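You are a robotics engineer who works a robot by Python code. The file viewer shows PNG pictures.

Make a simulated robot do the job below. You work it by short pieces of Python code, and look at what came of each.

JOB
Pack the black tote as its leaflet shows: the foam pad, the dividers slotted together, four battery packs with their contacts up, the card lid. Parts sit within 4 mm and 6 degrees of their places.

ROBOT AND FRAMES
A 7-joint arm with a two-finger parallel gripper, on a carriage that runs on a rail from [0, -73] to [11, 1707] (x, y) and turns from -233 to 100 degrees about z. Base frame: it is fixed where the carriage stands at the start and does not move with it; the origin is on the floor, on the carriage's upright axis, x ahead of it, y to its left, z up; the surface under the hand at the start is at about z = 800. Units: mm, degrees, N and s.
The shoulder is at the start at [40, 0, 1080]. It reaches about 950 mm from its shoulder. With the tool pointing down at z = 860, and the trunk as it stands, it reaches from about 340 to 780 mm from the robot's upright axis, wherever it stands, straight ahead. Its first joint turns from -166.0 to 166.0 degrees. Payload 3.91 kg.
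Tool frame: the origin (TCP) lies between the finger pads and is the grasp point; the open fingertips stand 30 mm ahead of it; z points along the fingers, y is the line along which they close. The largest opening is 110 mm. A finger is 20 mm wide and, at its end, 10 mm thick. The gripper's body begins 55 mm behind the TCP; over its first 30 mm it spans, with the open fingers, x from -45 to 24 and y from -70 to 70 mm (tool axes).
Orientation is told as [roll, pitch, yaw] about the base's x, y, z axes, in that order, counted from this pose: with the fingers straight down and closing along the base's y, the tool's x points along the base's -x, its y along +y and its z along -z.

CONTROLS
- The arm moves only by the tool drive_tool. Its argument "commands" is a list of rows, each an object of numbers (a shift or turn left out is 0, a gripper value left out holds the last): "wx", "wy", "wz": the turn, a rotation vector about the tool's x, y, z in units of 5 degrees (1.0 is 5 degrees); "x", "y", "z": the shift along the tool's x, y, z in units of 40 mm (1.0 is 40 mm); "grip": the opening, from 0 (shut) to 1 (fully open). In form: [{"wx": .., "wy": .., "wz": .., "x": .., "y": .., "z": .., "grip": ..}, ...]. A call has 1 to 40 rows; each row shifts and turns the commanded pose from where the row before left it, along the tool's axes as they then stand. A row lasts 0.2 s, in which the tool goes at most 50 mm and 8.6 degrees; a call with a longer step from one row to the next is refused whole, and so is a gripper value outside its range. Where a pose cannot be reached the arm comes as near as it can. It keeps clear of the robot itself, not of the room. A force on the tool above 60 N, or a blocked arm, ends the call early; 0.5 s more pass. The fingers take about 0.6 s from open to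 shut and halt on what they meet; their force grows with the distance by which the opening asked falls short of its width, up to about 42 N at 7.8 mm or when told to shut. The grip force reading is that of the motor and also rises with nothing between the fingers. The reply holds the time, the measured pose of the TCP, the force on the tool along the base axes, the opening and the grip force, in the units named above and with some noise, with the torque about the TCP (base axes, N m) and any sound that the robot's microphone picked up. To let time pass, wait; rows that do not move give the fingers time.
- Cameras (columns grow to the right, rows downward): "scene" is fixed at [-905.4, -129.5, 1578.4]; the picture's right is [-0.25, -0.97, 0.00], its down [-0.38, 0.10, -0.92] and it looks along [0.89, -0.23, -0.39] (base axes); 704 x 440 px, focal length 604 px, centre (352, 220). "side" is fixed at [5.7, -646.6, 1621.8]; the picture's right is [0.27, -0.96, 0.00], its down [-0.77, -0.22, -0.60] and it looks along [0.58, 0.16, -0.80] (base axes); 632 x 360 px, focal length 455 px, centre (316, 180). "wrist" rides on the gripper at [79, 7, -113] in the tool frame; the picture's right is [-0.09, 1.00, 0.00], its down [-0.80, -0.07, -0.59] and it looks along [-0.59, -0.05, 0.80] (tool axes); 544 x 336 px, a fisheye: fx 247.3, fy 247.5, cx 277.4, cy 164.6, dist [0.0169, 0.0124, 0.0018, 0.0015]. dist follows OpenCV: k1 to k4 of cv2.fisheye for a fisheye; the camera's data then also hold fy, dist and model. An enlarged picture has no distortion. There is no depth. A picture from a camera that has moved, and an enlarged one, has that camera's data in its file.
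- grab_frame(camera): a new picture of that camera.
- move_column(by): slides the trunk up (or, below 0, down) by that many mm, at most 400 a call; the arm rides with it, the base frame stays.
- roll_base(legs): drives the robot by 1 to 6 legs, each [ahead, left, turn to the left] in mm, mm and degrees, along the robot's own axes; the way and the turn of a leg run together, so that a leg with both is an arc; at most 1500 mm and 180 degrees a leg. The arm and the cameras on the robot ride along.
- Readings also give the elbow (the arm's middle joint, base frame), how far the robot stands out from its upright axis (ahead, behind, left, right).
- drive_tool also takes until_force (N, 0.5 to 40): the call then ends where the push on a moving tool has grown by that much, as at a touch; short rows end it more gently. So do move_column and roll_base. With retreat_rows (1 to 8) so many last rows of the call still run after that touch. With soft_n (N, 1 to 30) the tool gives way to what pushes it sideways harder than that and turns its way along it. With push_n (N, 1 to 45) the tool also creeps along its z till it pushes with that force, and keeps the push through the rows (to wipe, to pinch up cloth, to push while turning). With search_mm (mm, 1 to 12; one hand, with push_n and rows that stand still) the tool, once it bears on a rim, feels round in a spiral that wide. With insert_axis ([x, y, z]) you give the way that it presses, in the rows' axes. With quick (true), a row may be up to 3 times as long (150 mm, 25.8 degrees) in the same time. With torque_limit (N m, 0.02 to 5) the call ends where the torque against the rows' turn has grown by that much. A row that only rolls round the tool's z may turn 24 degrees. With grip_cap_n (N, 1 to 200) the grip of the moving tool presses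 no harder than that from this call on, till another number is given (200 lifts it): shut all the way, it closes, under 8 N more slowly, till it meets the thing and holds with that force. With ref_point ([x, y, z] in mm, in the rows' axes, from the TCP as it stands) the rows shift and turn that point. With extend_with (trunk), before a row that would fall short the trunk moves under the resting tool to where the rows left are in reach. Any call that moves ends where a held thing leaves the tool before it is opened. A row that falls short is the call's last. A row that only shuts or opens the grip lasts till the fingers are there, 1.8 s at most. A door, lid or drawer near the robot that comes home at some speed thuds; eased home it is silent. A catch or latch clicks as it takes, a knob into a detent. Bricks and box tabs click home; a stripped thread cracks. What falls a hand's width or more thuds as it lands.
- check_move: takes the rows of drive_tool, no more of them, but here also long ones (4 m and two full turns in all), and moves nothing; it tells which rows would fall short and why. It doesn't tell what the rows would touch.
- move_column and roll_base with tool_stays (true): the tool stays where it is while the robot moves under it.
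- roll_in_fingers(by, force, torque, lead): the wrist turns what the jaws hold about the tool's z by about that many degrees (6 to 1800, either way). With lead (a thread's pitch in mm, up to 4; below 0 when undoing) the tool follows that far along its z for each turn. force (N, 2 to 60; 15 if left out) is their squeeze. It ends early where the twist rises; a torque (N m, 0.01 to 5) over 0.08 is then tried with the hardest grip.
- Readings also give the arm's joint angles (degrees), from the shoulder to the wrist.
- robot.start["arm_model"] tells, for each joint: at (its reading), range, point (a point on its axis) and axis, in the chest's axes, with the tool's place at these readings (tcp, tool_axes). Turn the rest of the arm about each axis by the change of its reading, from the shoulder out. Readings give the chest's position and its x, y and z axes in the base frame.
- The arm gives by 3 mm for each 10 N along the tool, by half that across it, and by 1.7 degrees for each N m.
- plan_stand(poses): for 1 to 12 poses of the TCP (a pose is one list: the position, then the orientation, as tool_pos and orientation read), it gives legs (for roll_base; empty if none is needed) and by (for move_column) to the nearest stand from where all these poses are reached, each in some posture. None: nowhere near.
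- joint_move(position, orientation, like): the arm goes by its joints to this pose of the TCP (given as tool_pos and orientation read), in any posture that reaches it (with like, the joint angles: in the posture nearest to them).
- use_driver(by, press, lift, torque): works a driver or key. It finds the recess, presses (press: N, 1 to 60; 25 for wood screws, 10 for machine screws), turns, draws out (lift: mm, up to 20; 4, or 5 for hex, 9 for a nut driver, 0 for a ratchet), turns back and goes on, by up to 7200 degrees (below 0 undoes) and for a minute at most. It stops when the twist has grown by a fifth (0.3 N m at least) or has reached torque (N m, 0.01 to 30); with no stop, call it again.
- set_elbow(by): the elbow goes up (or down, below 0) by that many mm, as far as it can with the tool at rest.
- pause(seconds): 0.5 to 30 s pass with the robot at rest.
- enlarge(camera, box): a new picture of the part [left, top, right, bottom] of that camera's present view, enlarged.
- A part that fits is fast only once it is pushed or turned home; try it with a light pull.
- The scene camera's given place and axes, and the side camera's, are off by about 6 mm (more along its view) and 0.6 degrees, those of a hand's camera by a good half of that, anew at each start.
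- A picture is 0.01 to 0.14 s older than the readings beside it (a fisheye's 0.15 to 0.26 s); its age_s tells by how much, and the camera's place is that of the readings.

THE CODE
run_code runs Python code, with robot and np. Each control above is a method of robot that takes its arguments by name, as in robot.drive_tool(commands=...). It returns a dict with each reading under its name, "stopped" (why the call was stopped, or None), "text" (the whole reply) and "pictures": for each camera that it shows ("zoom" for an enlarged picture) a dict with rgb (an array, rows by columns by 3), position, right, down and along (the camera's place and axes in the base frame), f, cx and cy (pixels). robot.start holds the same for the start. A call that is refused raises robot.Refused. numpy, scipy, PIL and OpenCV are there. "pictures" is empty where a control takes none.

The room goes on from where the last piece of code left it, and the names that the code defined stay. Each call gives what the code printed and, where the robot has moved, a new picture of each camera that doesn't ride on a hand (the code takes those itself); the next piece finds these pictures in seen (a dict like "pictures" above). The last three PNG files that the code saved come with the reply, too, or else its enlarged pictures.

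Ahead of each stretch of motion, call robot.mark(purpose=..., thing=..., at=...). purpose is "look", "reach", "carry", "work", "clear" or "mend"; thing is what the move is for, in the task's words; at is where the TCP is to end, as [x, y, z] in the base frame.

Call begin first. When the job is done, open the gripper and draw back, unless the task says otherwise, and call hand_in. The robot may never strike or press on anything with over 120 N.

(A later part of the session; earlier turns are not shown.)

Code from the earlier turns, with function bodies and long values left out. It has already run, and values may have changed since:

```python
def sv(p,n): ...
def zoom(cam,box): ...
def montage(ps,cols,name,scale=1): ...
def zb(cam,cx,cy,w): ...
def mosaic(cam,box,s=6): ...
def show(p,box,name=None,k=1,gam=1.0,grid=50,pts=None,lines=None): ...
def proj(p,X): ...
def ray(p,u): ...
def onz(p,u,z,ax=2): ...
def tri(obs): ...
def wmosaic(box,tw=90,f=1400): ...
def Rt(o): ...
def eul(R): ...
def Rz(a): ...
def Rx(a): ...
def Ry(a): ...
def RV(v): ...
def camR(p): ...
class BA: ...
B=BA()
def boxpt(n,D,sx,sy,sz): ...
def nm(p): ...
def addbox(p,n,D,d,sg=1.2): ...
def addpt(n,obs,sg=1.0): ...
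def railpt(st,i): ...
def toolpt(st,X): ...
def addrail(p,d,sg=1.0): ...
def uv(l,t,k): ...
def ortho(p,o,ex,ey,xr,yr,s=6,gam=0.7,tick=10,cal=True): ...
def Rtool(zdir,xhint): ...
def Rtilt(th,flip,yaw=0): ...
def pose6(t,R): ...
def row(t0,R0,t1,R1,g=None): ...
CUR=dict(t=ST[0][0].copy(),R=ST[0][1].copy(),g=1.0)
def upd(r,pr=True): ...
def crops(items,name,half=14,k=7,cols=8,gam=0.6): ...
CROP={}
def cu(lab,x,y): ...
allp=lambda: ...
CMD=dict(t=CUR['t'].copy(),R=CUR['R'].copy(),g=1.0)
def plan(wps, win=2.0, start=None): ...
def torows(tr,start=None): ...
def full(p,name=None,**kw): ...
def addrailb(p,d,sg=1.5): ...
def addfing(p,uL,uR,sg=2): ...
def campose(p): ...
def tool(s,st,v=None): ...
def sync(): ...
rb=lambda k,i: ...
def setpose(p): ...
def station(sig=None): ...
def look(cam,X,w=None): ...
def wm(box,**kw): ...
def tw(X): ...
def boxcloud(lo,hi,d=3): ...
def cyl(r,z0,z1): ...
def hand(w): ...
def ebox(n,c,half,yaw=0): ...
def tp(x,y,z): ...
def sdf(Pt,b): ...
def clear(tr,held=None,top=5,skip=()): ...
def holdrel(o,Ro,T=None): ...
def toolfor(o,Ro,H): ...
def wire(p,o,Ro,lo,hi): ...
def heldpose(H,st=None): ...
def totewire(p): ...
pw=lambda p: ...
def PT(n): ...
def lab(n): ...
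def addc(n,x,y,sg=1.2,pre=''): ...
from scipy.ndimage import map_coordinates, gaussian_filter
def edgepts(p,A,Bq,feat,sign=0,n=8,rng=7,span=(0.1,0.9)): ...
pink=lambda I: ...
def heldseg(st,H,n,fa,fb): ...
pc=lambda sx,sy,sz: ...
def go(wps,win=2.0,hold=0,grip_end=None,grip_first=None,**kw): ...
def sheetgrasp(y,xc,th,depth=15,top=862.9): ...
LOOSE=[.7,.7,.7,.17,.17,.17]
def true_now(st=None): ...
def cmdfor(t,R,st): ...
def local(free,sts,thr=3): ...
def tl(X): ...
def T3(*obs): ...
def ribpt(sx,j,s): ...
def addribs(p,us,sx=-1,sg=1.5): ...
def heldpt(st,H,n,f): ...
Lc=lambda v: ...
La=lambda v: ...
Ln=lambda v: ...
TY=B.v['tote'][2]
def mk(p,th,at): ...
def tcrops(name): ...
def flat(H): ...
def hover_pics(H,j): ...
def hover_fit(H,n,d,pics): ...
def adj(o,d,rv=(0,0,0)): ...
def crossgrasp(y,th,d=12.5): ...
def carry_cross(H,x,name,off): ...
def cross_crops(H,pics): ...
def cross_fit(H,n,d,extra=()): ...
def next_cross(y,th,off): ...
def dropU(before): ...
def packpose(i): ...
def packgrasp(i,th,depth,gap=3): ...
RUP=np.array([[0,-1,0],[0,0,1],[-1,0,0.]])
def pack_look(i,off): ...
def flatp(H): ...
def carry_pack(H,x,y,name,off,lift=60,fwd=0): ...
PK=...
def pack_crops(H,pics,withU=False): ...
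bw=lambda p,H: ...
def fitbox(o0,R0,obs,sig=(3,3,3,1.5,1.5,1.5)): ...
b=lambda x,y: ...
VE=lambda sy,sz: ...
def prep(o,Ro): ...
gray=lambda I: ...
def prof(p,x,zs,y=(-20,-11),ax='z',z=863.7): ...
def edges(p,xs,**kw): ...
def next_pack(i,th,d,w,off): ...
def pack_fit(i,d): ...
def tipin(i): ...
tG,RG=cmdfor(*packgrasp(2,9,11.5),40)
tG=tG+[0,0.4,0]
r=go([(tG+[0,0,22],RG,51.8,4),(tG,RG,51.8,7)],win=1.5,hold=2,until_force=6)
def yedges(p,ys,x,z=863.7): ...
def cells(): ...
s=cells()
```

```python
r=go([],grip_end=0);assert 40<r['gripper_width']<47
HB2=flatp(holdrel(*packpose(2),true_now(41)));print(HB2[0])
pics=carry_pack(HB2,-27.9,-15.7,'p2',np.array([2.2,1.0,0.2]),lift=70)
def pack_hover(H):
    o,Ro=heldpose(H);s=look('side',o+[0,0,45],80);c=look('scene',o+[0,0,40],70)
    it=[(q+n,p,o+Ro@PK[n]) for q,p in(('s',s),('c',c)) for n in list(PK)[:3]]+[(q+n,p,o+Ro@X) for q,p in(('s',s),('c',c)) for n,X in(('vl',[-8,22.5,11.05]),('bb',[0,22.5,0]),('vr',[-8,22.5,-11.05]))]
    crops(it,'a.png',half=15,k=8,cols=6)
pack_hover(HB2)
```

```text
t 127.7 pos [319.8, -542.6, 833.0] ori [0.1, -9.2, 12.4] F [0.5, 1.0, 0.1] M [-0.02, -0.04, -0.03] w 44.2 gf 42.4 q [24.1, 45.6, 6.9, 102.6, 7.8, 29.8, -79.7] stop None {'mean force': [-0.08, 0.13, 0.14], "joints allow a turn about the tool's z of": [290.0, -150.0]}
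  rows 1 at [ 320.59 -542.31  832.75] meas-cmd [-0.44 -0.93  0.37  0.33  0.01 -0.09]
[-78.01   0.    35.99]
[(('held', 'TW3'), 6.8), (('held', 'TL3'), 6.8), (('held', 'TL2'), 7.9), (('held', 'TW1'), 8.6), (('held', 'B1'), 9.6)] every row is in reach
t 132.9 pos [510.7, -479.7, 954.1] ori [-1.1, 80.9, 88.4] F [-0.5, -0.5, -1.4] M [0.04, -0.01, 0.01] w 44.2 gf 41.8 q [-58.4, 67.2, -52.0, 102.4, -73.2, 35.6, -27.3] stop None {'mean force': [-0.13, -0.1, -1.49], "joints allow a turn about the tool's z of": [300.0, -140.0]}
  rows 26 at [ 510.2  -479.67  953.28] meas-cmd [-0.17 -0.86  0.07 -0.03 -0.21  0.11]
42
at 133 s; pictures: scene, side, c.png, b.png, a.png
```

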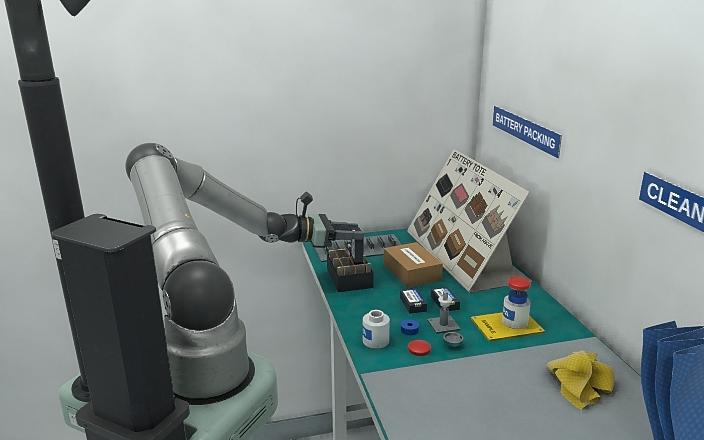

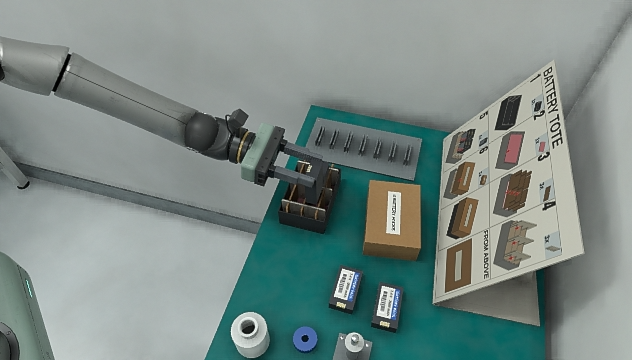

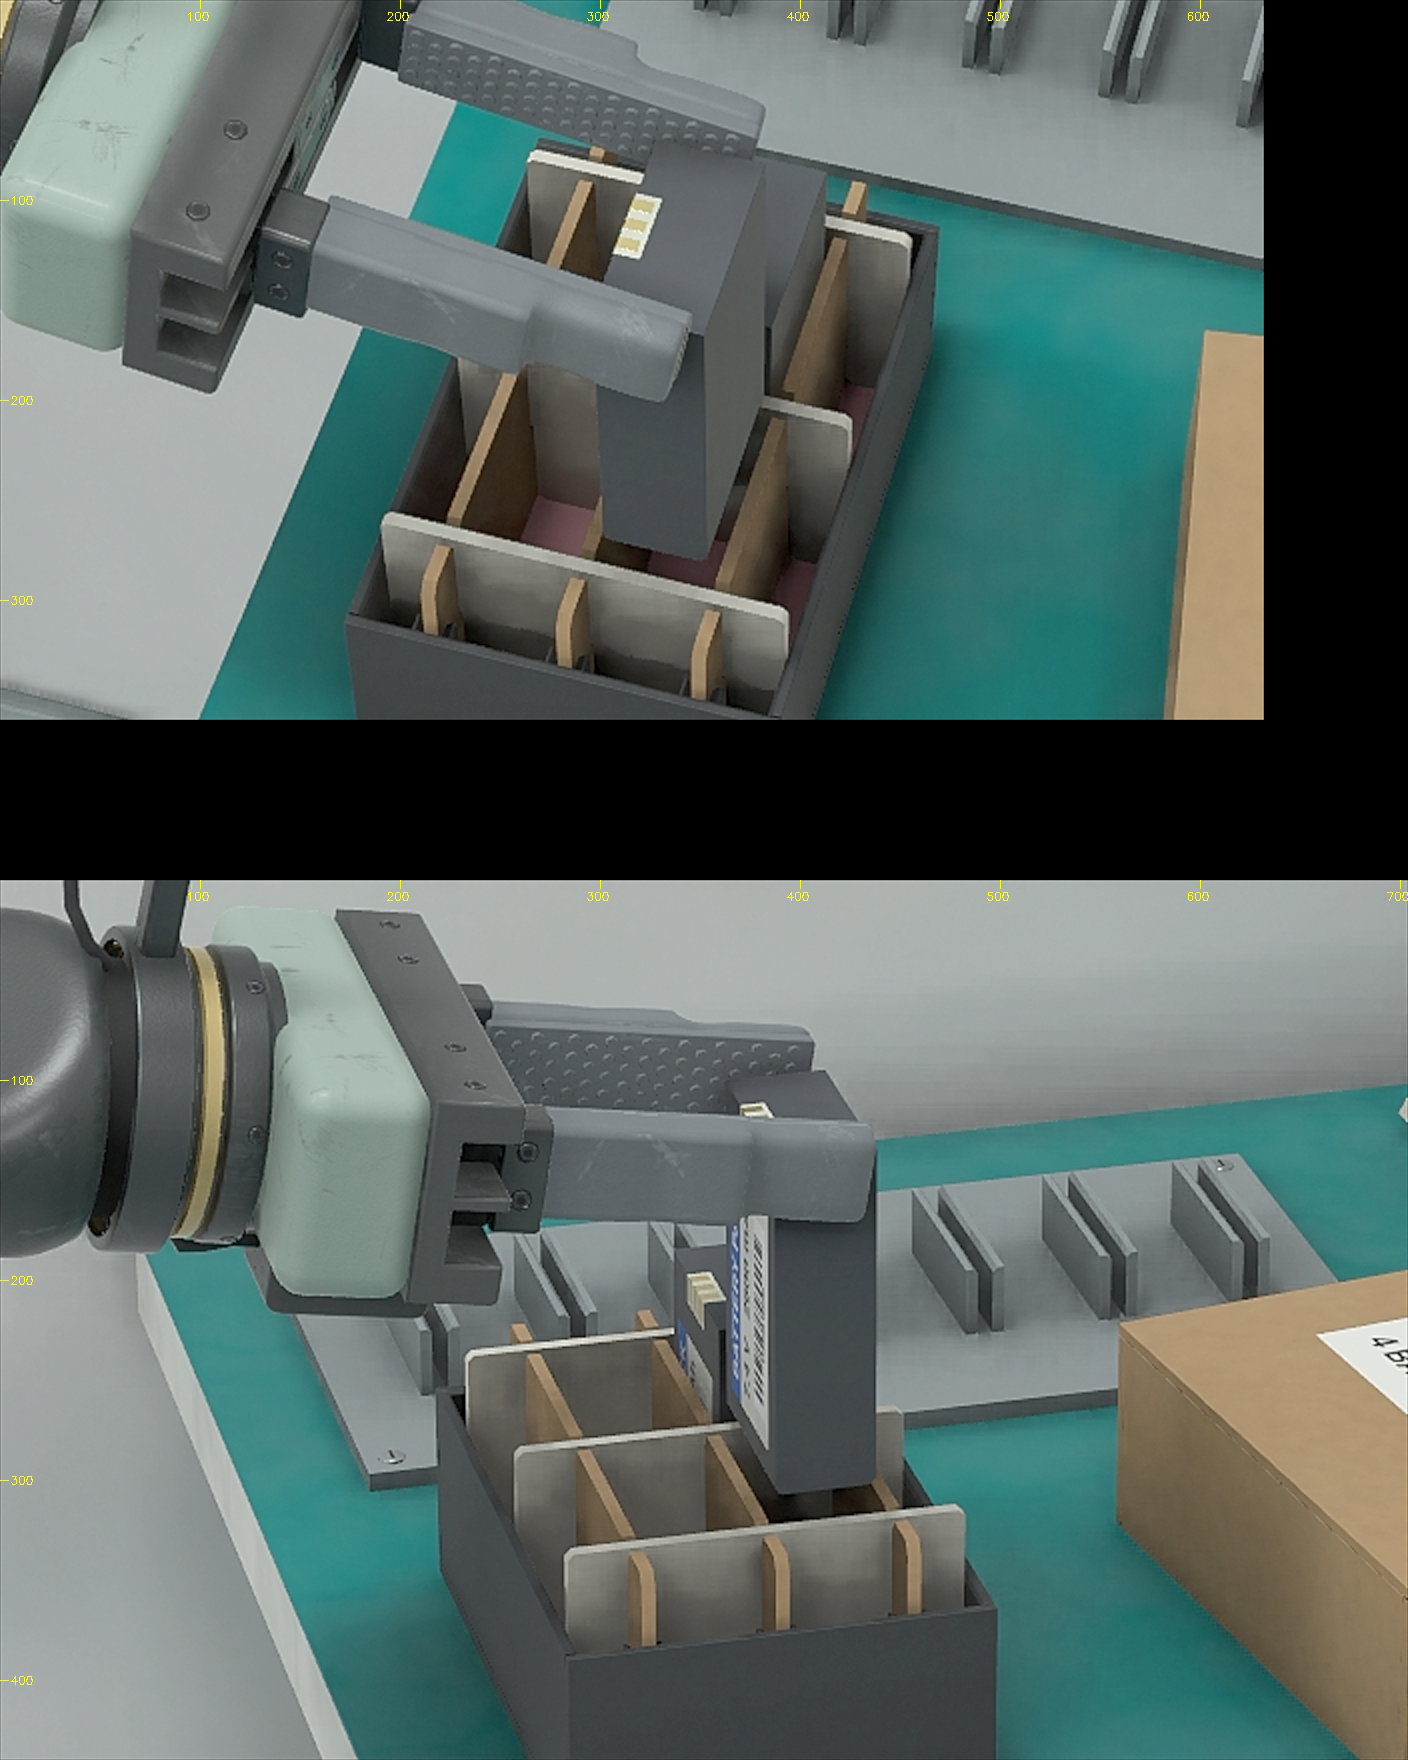

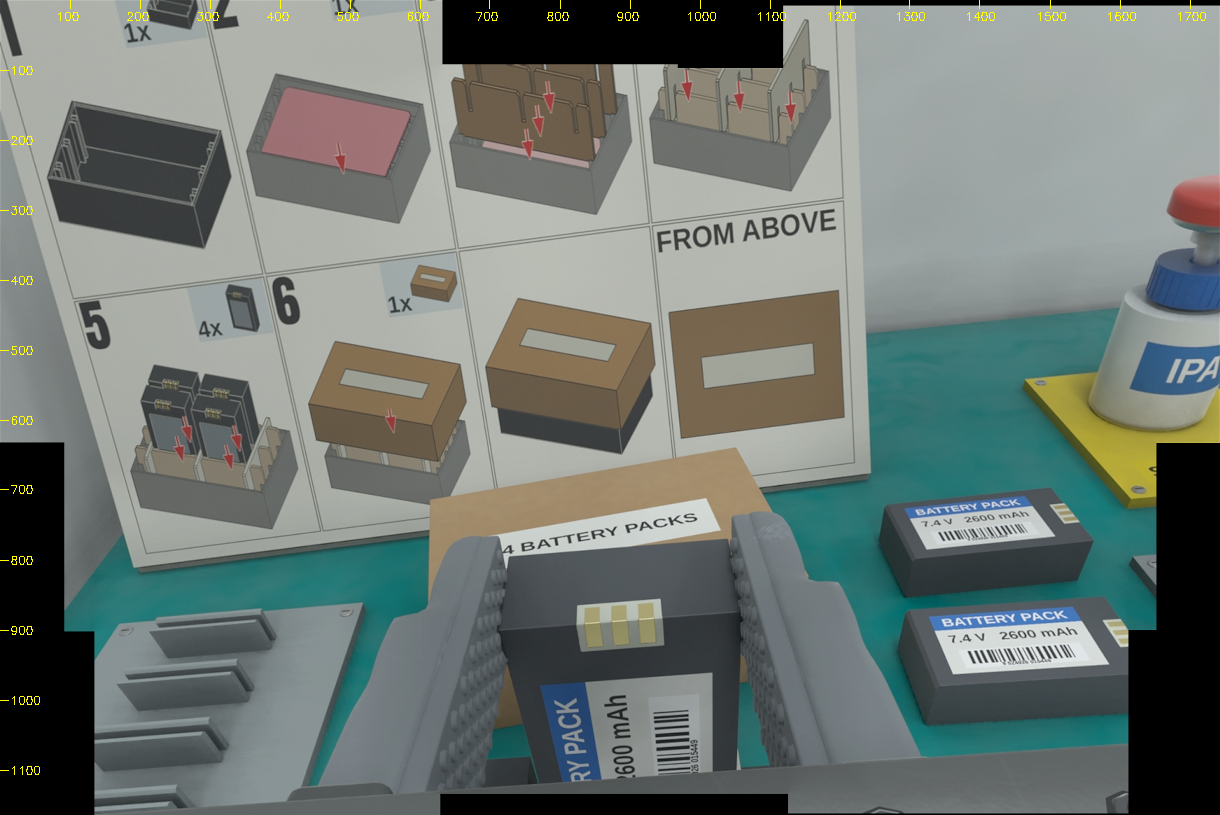

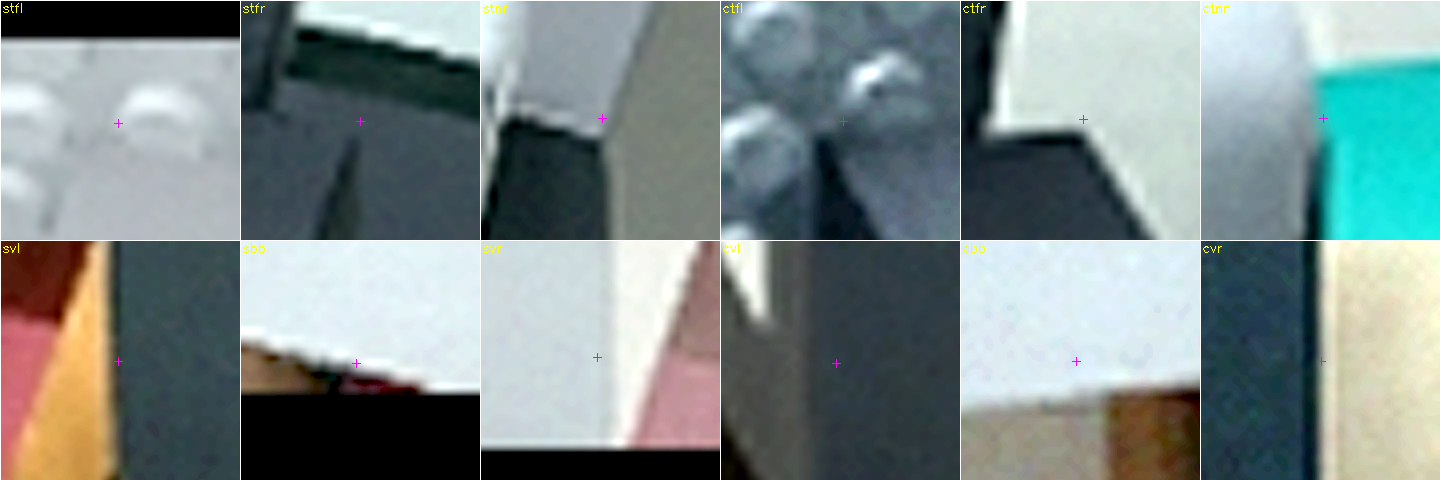

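```python
def pack_solve(H,d):
    h=11.4;M={'tfl':[-80.1,-22.6,h],'tfr':[-80.1,-22.6,-h],'tnr':[-80.1,22.6,-h],'vl':[[0,22.6,h],[-80,22.6,h]],'vr':[[0,22.6,-h],[-80,22.6,-h]],'bb':[[0,22.6,9],[0,22.6,-9]]}
    o,Ro=fitbox(*heldpose(H),[(CROP[k][0],M[k[1:]],np.array(cu(k,*u))) for k,u in d.items()],sig=(3,3,3,1,.5,.5));prep(o,Ro);return o,Ro
o,Ro=pack_solve(HB2,{'stfr':(360,128),'stnr':(604,141),'ctfl':(818,133),'ctfr':(1082,132),'svl':(109,361),'sbb':(356,366),'svr':(609,357),'cvl':(806,363),'cbb':(1076,398),'cvr':(1323,361)})
s_=look('side',tp(25,-15,885),80);print('B1 top far right',tl(onz(B.cam(pics[0]),(413,86.5),885.8)),tl(onz(B.cam(s),(386.5,152.5),885.8)),tl(onz(B.cam(s),(326.5,139),885.8)))
```

```text
res [ 0.12  0.23 -0.08 -0.31  0.29  0.89 -0.12  0.41  0.28  0.23  0.28 -1.2   2.14  0.29] sd [0.36 0.21 0.3  0.19 0.25 0.3 ]
bottom [-27.17 -15.5  869.91] top [-27.79 -15.35 949.9 ] rot [-0.11 -0.44  0.06]
B1 top far right [ 46.81 -26.91 885.8 ] [  2.4  -26.64 885.8 ] [  2.37  -3.7  885.8 ]
at 133 s; pictures: 587_zoom.png
```

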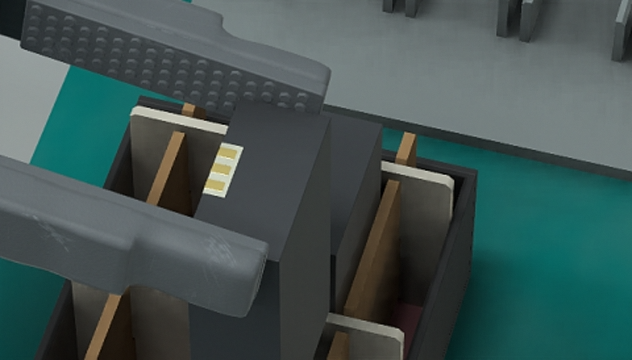

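```python
t1,R1=adj(o,[-0.7,-0.2,-2.5],(0,0.3,0))
r=go([(t1,R1,None,2.5),(t1+[0,0,-43],None,None,5),(t1+[0,0,-48.2],None,None,2.5)],win=1.5,hold=2,until_force=6)
if r['stopped']: CMD.update(t=np.array([t1[0],t1[1],CUR['t'][2]]),R=R1)
k=station(LOOSE)
montage([full(p) for p in(look('side',tp(0,0,860),130),look('scene',tp(0,30,860)),look('wrist',tw([0,-10,10]),150))],2,'a.png')
```

```text
t 136.1 pos [509.7, -480.0, 903.0] ori [2.0, 80.8, 91.4] F [-0.7, 0.4, -0.7] M [0.03, 0.02, 0.01] w 44.2 gf 41.8 q [-56.9, 73.0, -49.5, 99.9, -72.6, 35.9, -23.6] stop None {'mean force': [0.04, 0.14, -1.02], "joints allow a turn about the tool's z of": [290.0, -150.0]}
  rows 15 at [ 509.5  -480.3   902.62] meas-cmd [-0.61 -1.29  0.1   0.18  0.02  0.09]
at 136 s; pictures: scene, side, a.png
```

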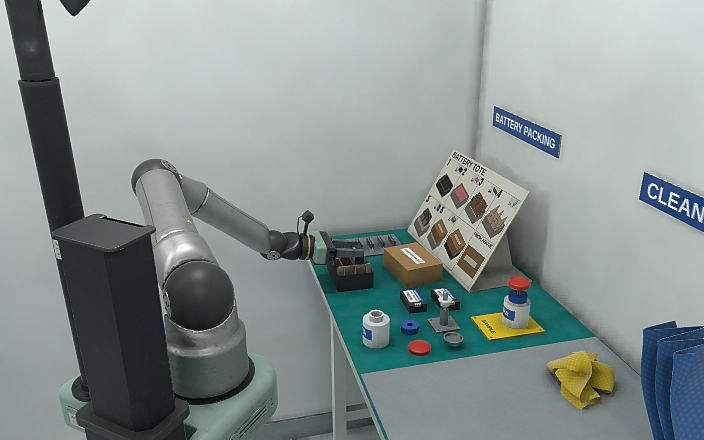

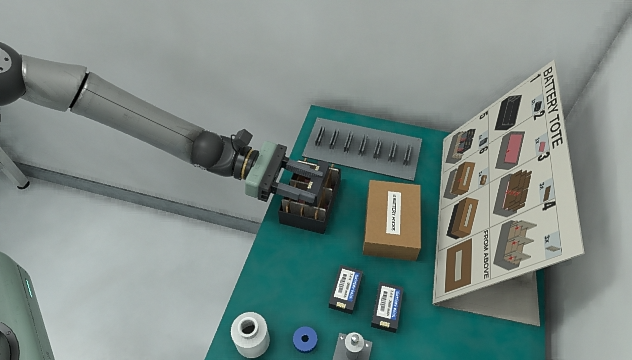

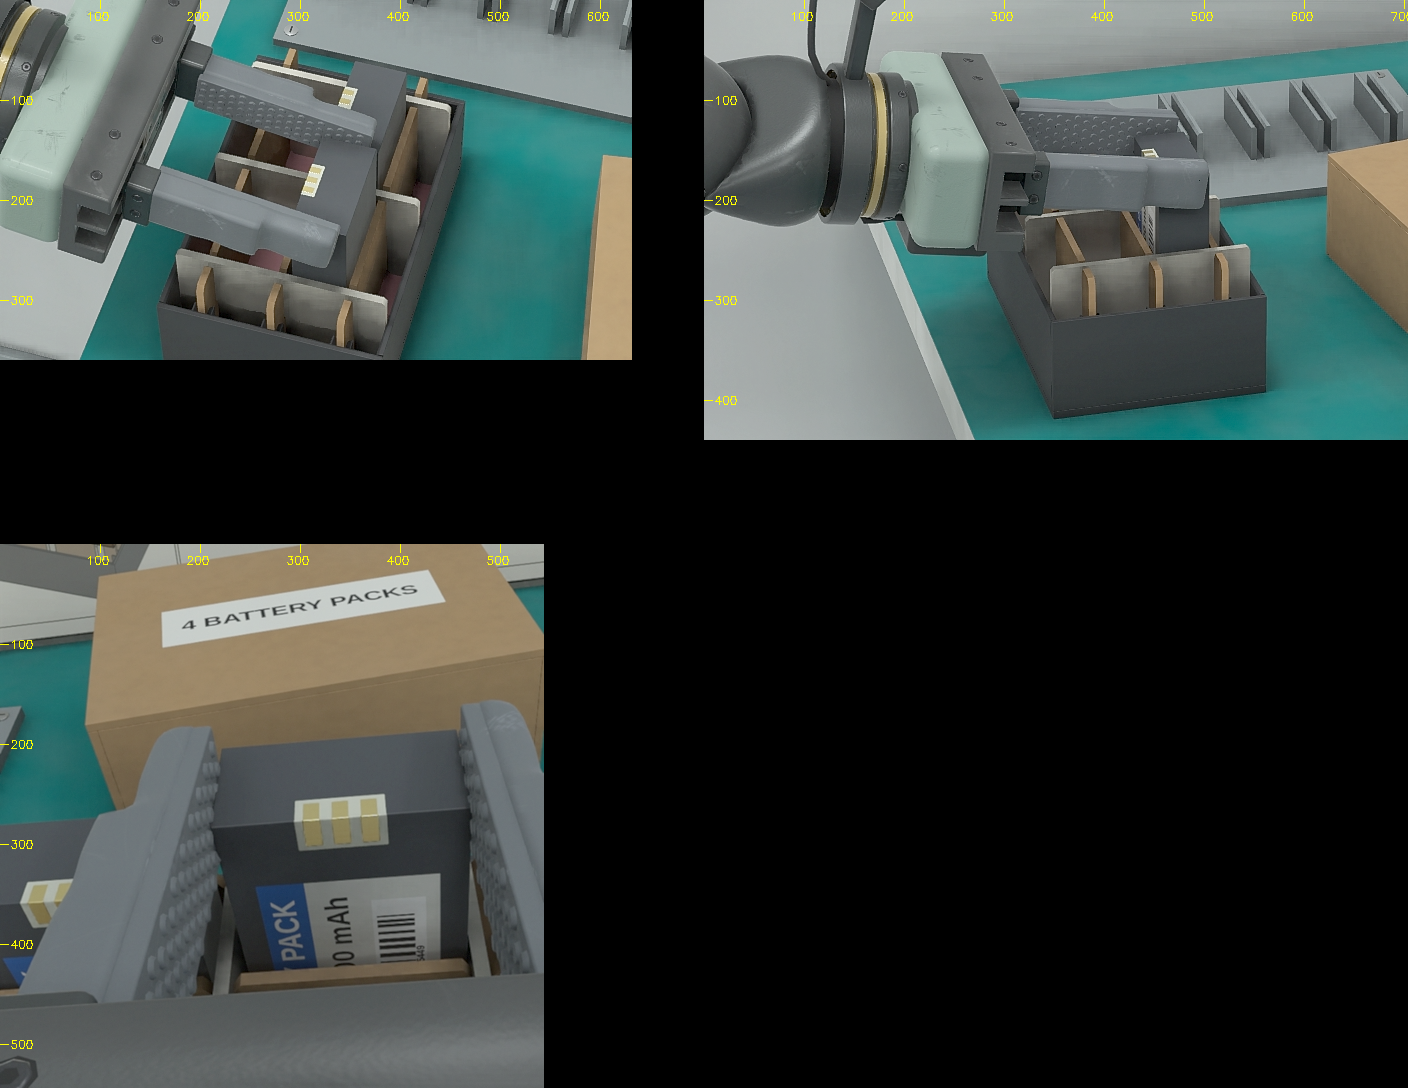

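```python
ebox('B2',tp(-27.9,-15.7,845.8),[22.6,11.4,40.1],TY)
next_pack(3,10,16,60,np.array([1.6,-0.5,0.5]))
s=cells();full(s,'c.png',k=1.5)
```

```text
t 136.7 pos [509.6, -480.1, 903.2] ori [2.0, 80.7, 91.3] F [-0.1, -0.6, 0.0] M [0.0, 0.01, -0.01] w 55.1 gf 0.1 q [-56.9, 73.0, -49.5, 99.9, -72.6, 35.9, -23.6] stop None {'mean force': [0.18, -0.2, -0.41], "joints allow a turn about the tool's z of": [290.0, -150.0]}
  rows 1 at [ 509.46 -480.36  902.78] meas-cmd [-0.65 -1.35  0.26  0.17  0.01  0.08]
[(('fm', 'p3'), 10.0), (('fp', 'p3'), 10.7), (('fm', 'p4'), 21.8), (('fm', 'B2'), 26.2), (('fm', 'B1'), 26.8)]
t 141.7 pos [318.0, -605.7, 859.5] ori [-0.1, -10.1, -1.6] F [1.1, -0.3, 0.3] M [-0.01, -0.02, -0.04] w 58.3 gf 0.0 q [25.7, 47.2, 5.0, 92.7, 8.8, 35.7, -68.9] stop None {'mean force': [-0.16, -0.08, -0.21], "joints allow a turn about the tool's z of": [280.0, -150.0]}
  rows 24 at [ 318.11 -605.53  859.21] meas-cmd [-0.97 -0.67  0.81 -0.15 -0.03 -0.2 ]
44
x -53 [[(-56.75, 4.1), (-53.6, -9.1)], [(-56.3, 9.3), (-53.1, -13.4)]]
x -1 [[(-4.4, -0.0), (-3.8, -0.0), (-3.05, 0.0), (-2.6, -0.0), (-1.8, 0.0), (-1.3, -0.0), (-0.85, 0.0), (-0.35, -0.0), (0.25, 0.0), (0.7, -0.0), (1.45, -0.0), (1.9, 0.0), (2.35, 0.0)], [(-3.55, 9.4), (-0.35, -12.5)]]
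x 51 [[(47.45, -1.0)], [(49.6, 9.2), (52.85, -12.8), (54.4, 1.5)]]
y -30 [[(-32.75, -0.6), (-29.85, 0.9)], [(-32.95, 0.4), (-32.35, -0.1), (-31.35, -0.1), (-29.85, -0.5), (-29.3, 0.3), (-28.0, 0.3), (-27.35, -0.2), (-26.4, -0.2)]]
y 0 [[(-2.6, 2.1), (-2.05, -2.3), (0.5, -5.6)], [(-2.25, 1.8), (-1.5, -2.4), (0.6, -5.3)]]
y 30 [[(27.4, 9.7), (30.6, -8.8)], [(27.6, 9.1), (30.75, -8.0)]]
at 142 s; pictures: scene, side, b.png, a.png, c.png
```

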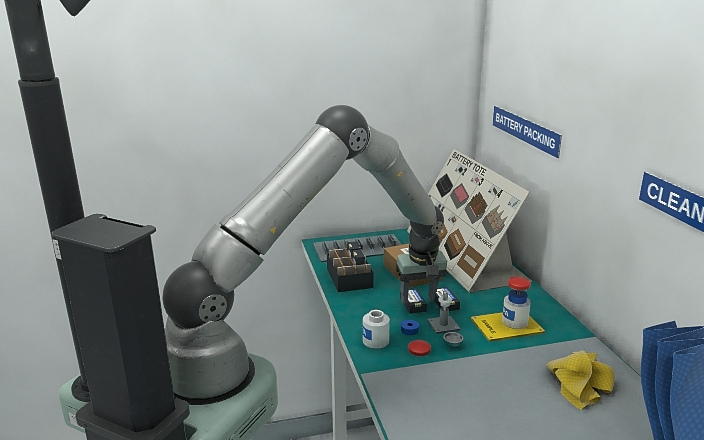

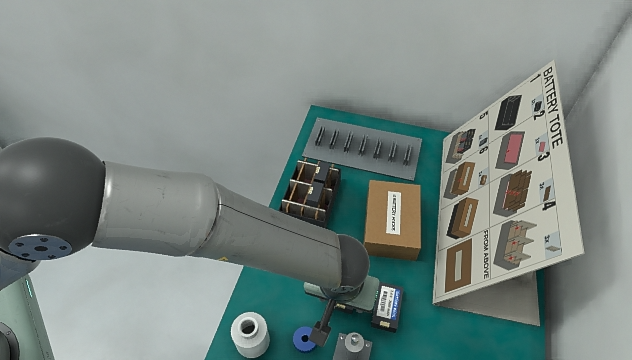

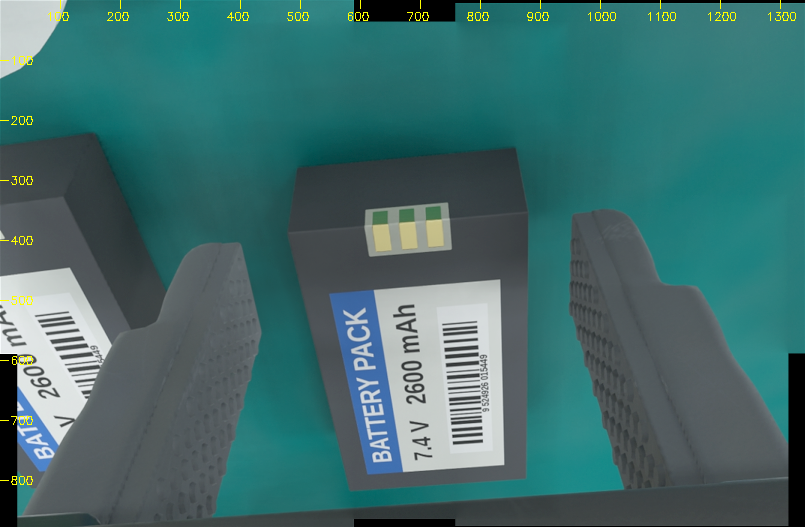

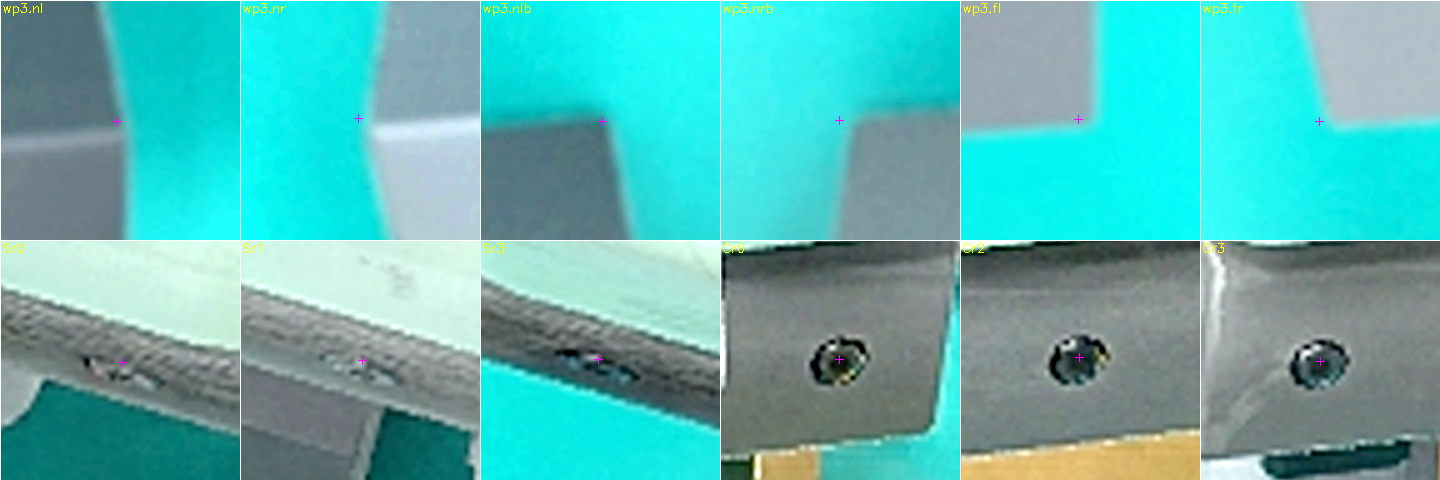

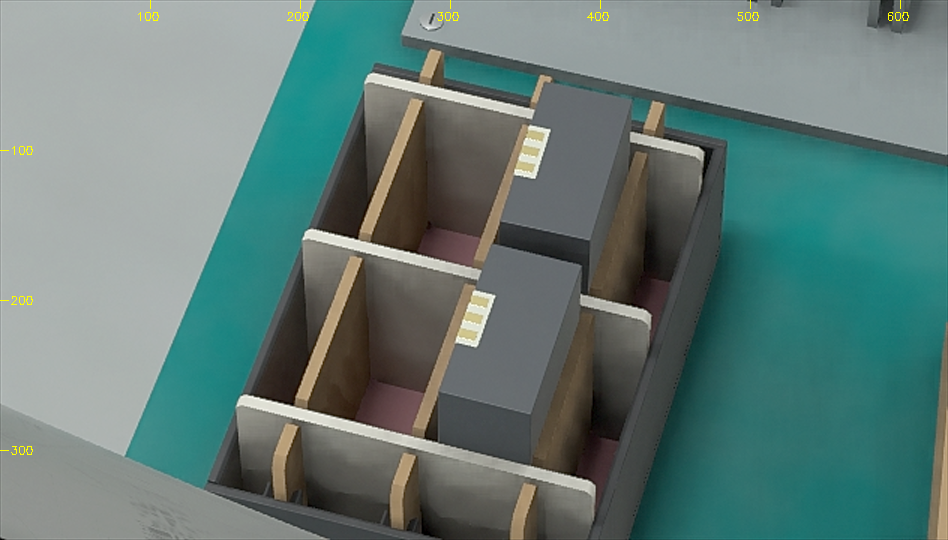

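```python
pack_fit(3,{'nl':(128,131),'nr':(368,133),'nlb':(607,116),'nrb':(853,120),'fl':(1097,124),'fr':(1330,130),'Sr0':(119,372),'Sr1':(358,370),'Sr3':(596,365),'Cr0':(839,361),'Cr2':(1080,360),'Cr3':(1320,363)})
```

```text
cost 3.628511286790706 n 30
st44 [ 1.42 -0.63  0.34 -0.07 -0.09 -0.17] +- [0.19 0.08 0.26 0.09 0.08 0.09]
at 142 s; pictures: none, as the robot has not moved
```

```python
print(B.v['p3'],B.v['p4'],CMD['g']*110,CMD['t'])
s=cells()
c=look('scene',tp(0,0,870),130)
full(s,'a.png',k=2);full(c,'b.png',k=2)
```

```text
[ 359.72 -606.42   -1.56] [ 346.63 -687.77    1.12] 59.999999999999986 [ 319.07 -604.85  858.4 ]
x -53 [[(-56.75, 4.1), (-53.6, -9.1)], [(-56.3, 9.3), (-53.1, -13.5)]]
x -1 [[(-4.6, -0.0), (-3.75, 0.0), (-2.8, -0.0), (-2.25, 0.0), (-1.7, -0.0), (-1.3, -0.0), (-0.6, 0.0), (-0.2, -0.0), (0.15, 0.0), (0.65, -0.0), (1.2, 0.0), (1.65, -0.0), (2.05, 0.0), (2.45, -0.0)], [(-3.55, 9.4), (-0.35, -12.5)]]
x 51 [[(47.45, -1.0)], [(49.55, 9.2), (52.85, -12.7)]]
y -30 [[(-32.75, -0.6), (-29.85, 0.9)], [(-32.95, 0.4), (-31.45, -0.2), (-29.85, -0.6), (-29.3, 0.3), (-28.05, 0.3), (-27.35, -0.2), (-26.5, -0.2)]]
y 0 [[(-2.6, 2.1), (-2.05, -2.2), (0.5, -5.6)], [(-2.2, 1.8), (-1.5, -2.4), (0.6, -5.2)]]
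y 30 [[(27.4, 9.7), (30.6, -8.9)], [(27.6, 9.0), (30.75, -8.0)]]
at 142 s; pictures: a.png, b.png
```

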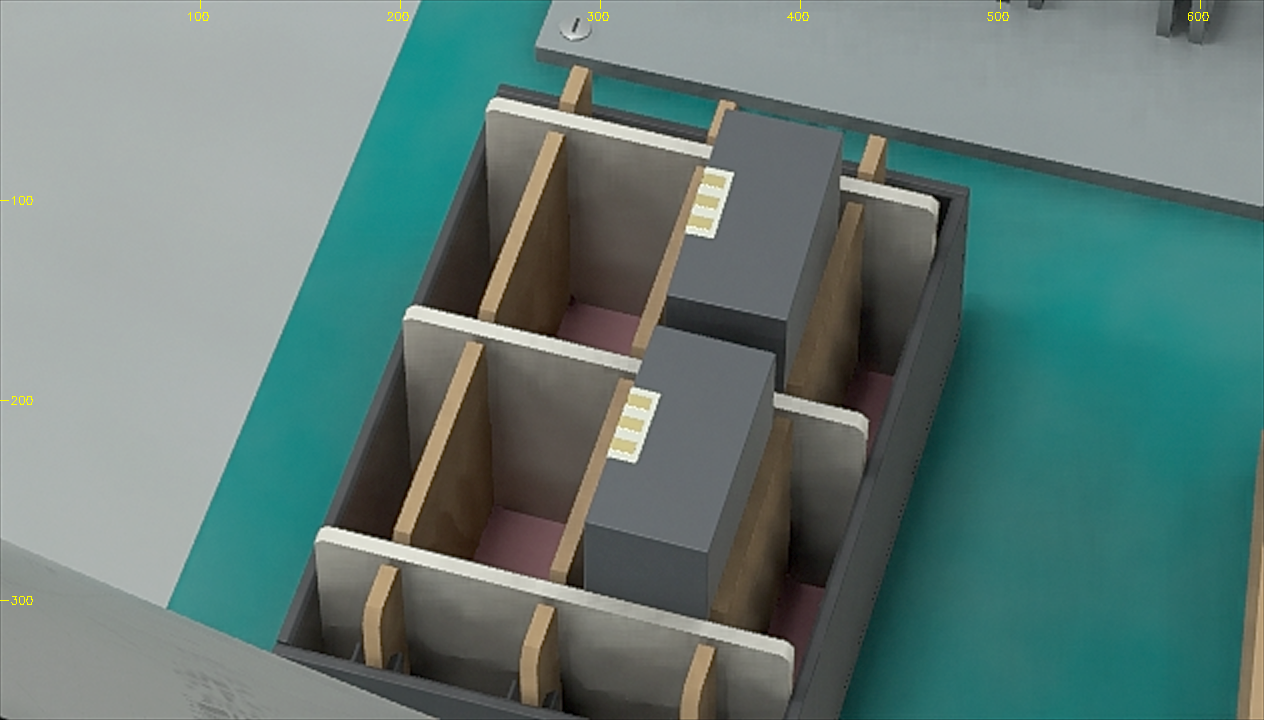

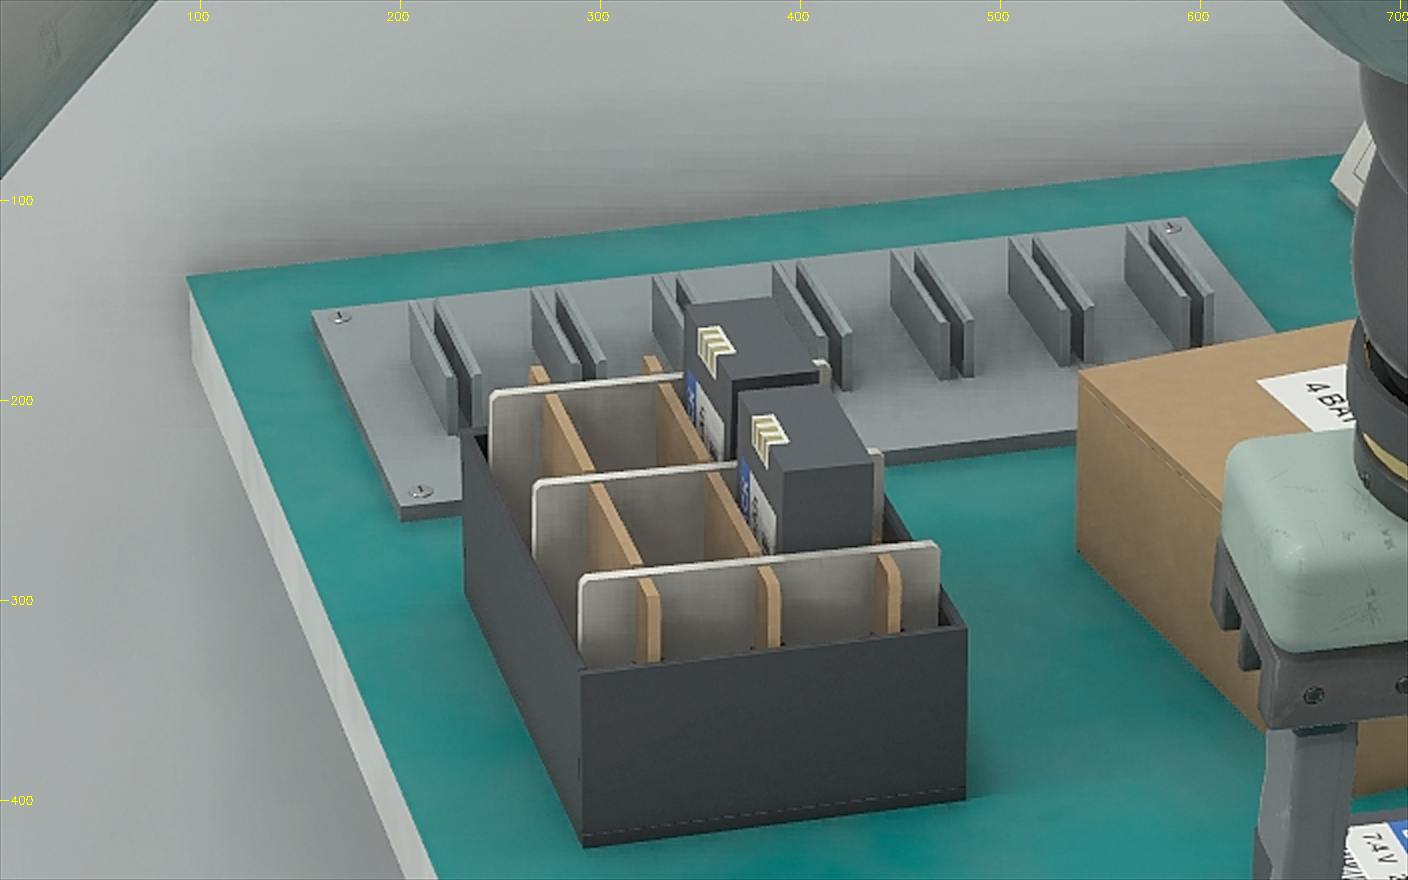

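```python
for n,a,b in [('1fl',(735,110),(684,305)),('1fr',(842,131),(772,297)),('1nr',(786,320),(818,371)),('1nl',(666,296),(733,379)),('2fl',(657,326),(739,393)),('2fr',(775,352),(828,386)),('2nr',(708,551),(872,463)),('2nl',(584,522),(781,471))]:
    print(n,T3((s,np.array(a)/2),(c,np.array(b)/2)))
tG,RG=cmdfor(*packgrasp(3,10,16),44);print(tG,CMD['t'],tG-CMD['t'])
print(clear(plan([(tG,RG,60,7)]),skip=['p3']))
```

```text
1fl [ 45.65  -6.8  885.88   0.77]
1fr [ 44.62 -28.77 886.72   0.42]
1nr [  0.03 -29.71 885.47   0.09]
1nl [ -1.59  -7.31 886.69   0.05]
2fl [ -7.84  -7.34 885.63   0.13]
2fr [ -7.48 -29.95 884.92   0.31]
2nr [-52.37 -29.62 884.35   0.2 ]
2nl [-52.84  -6.73 885.16   0.32]
[ 319.25 -604.72  832.56] [ 319.07 -604.85  858.4 ] [  0.18   0.13 -25.84]
[(('fm', 'table'), 2.6), (('fp', 'table'), 2.7), (('fm', 'p4'), 15.5), (('rail', 'pump2'), 22.8), (('body', 'pump'), 24.4)]
at 142 s; pictures: none, as the robot has not moved
```

```python
print([k for k in B.v if not k.startswith('st')])
print({k:B.v[k] for k in B.v if k.startswith('tote')})
s1=look('side',tp(22,-18,868),55);s2=look('side',tp(-30,-18,868),55);c1=look('scene',tp(0,-15,872),45)
montage([full(p,k=2) for p in (s1,s2)],1,'a.png');full(c1,'b.png',k=2)
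```

```text
['scene', 'side', 'wrist', 'zt', 'tote', 'toteD', 'lid', 'lidD', 'packD', 'p1', 'p2', 'p3', 'p4', 'scr', 'scr2', 'tab', 'scr3', 'scr4', 'blue', 'rail', 'lab1', 'lab2', 'lab3', 'lab4', 'lfbl', 'L1f', 'L2f', 'w1f', 'L1c', 'L1nb', 'L3f', 'L1a', 'L2a', 'L3a', 'L1b', 'L2b', 'L2c', 'w3f', 'w2f', 'L3c', 'L3b', 'scr5', 'fgwrist3_11', 'fgwrist2_8', 'm0', 'fgwrist0_3', 'hp', 'padD', 'fgwrist8_20', 'rib', 'hl1', 'LD', 'hl2', 'T1c', 'T1b', 'T1a', 'T2c', 'T2b', 'T2a', 'hl3', 'U1c', 'U1b', 'U1a', 'U2c', 'U2b', 'U2a', 'U3c', 'U3b', 'U3a', 'w3n', 'w2n', 'WD', 'hw1', 'hw2', 'hw3', 'p5']
{'tote': array([ 540.28, -485.48,   -0.25]), 'toteD': array([141.32,  96.91,  47.21])}
at 142 s; pictures: a.png, b.png
```

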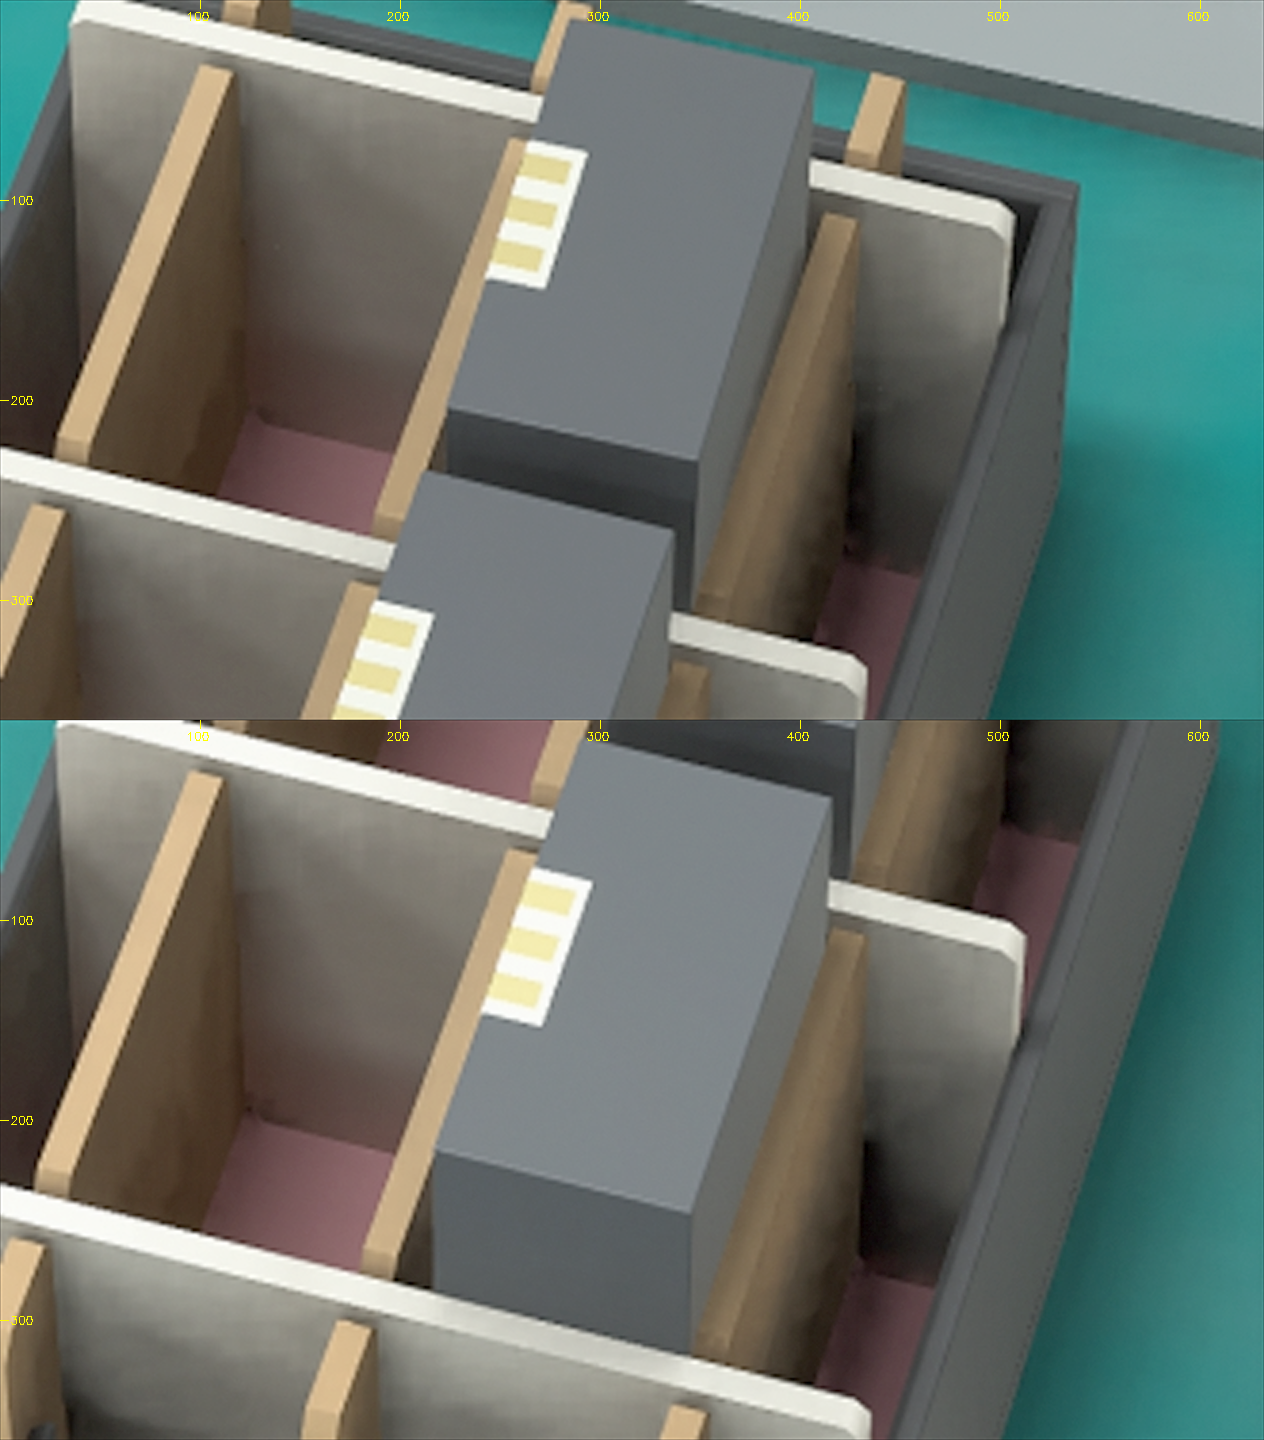

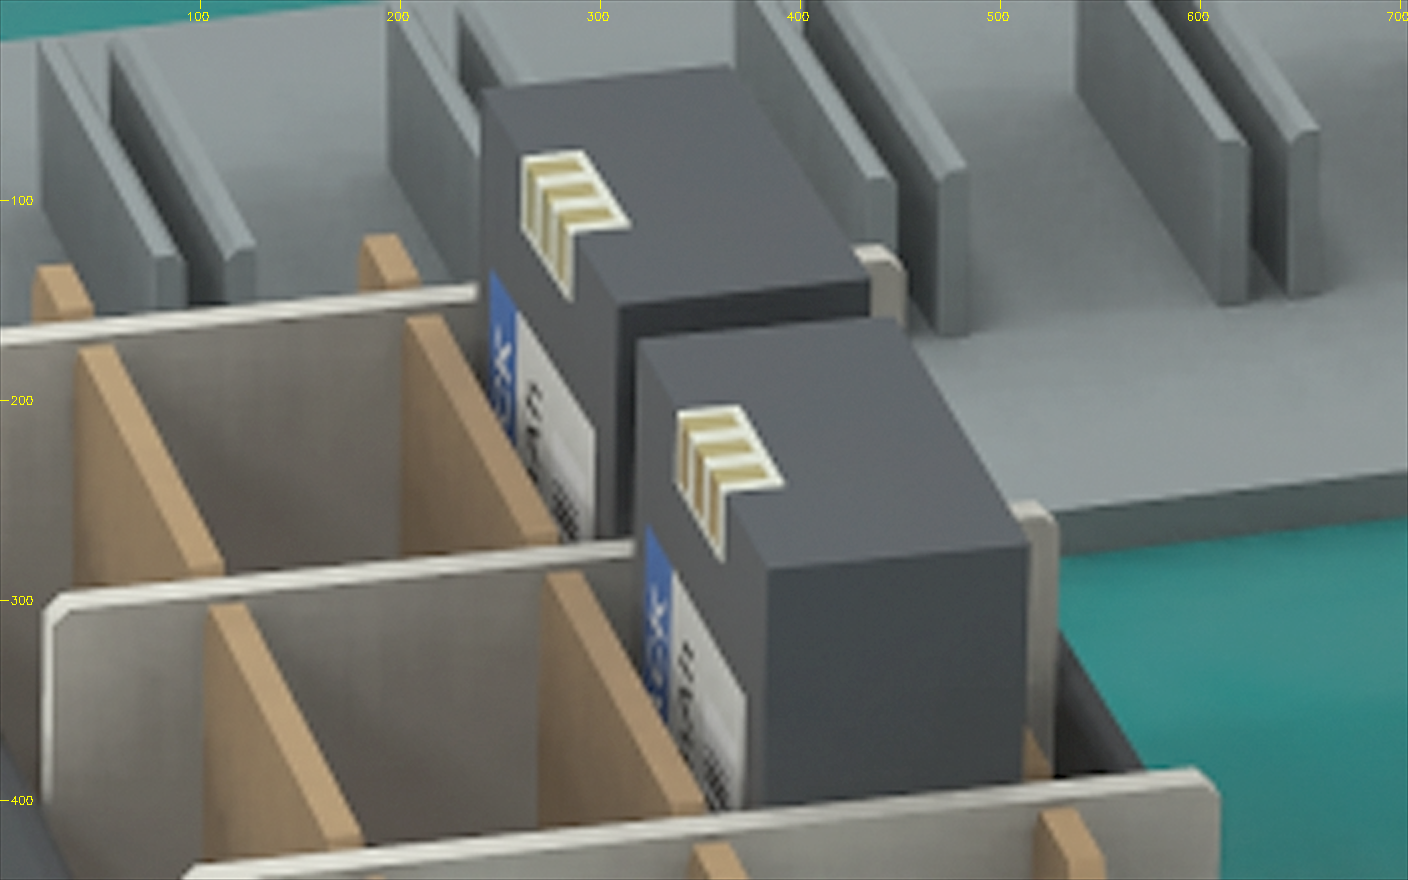

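```python
h=11.4
PM={'fl':[-80.1,-22.6,h],'fr':[-80.1,-22.6,-h],'nr':[-80.1,22.6,-h],'nl':[-80.1,22.6,h]}
PM.update({'v'+k:[v,[0,v[1],v[2]]] for k,v in list(PM.items())})
def pfit(x,y,obs):
    o,Ro=fitbox(tp(x,y,805.7),Rz(TY-.4)@RUP,[(p,PM[k],np.array(u)/2) for p,d in obs for k,u in d.items()],sig=(6,6,3,5,5,5));prep(o,Ro);print(' centre',tl(o-40*Ro[:,0]));return o,Ro
P1=pfit(24,-16,[(s1,{'fl':(570,17),'fr':(814,69),'nr':(698,461),'nl':(447,408),'vnr':(694,610),'vfr':(807,190)}),(c1,{'fl':(483,90),'fr':(730,65),'nr':(869,279),'nl':(619,306),'vnl':(614,535),'vfl':(477,300)})])
P2=pfit(-28,-16,[(s2,{'fl':(583,13),'fr':(832,77),'nr':(692,494),'nl':(434,428),'vnr':(692,630),'vnl':(434,565),'vfr':(828,185)}),(c1,{'fl':(638,340),'fr':(897,317),'nr':(1029,544),'nl':(768,570),'vnl':(765,800),'vnr':(1024,780),'vfl':(634,550)})])
s,c=tcrops('a.png')
```

```text
res [ 0.2   0.03  0.66 -0.43 -0.22  0.06 -0.41 -0.34 -2.    0.31 -0.86  0.12 -0.68 -0.04  1.75  0.26  0.3   0.11  0.42  0.3 ] sd [0.34 0.37 0.14 0.29 0.21 0.16]
bottom [ 23.23 -16.22 806.29] top [ 21.83 -17.91 886.26] rot [ 1.19 -1.03  2.1 ]
 centre [ 22.53 -17.07 846.28]
res [-0.13  1.47  0.54 -0.36 -0.39 -1.02  0.13  0.13 -2.32  0.7   0.07  0.29  0.05 -1.21 -0.38  0.86  0.39  0.33 -0.01 -0.73  0.03  0.28] sd [0.34 0.34 0.14 0.27 0.22 0.14]
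bottom [-29.15 -16.97 805.37] top [-30.51 -18.53 885.34] rot [ 1.11 -0.98  0.31]
 centre [-29.83 -17.75 845.36]
at 142 s; pictures: a.png
```

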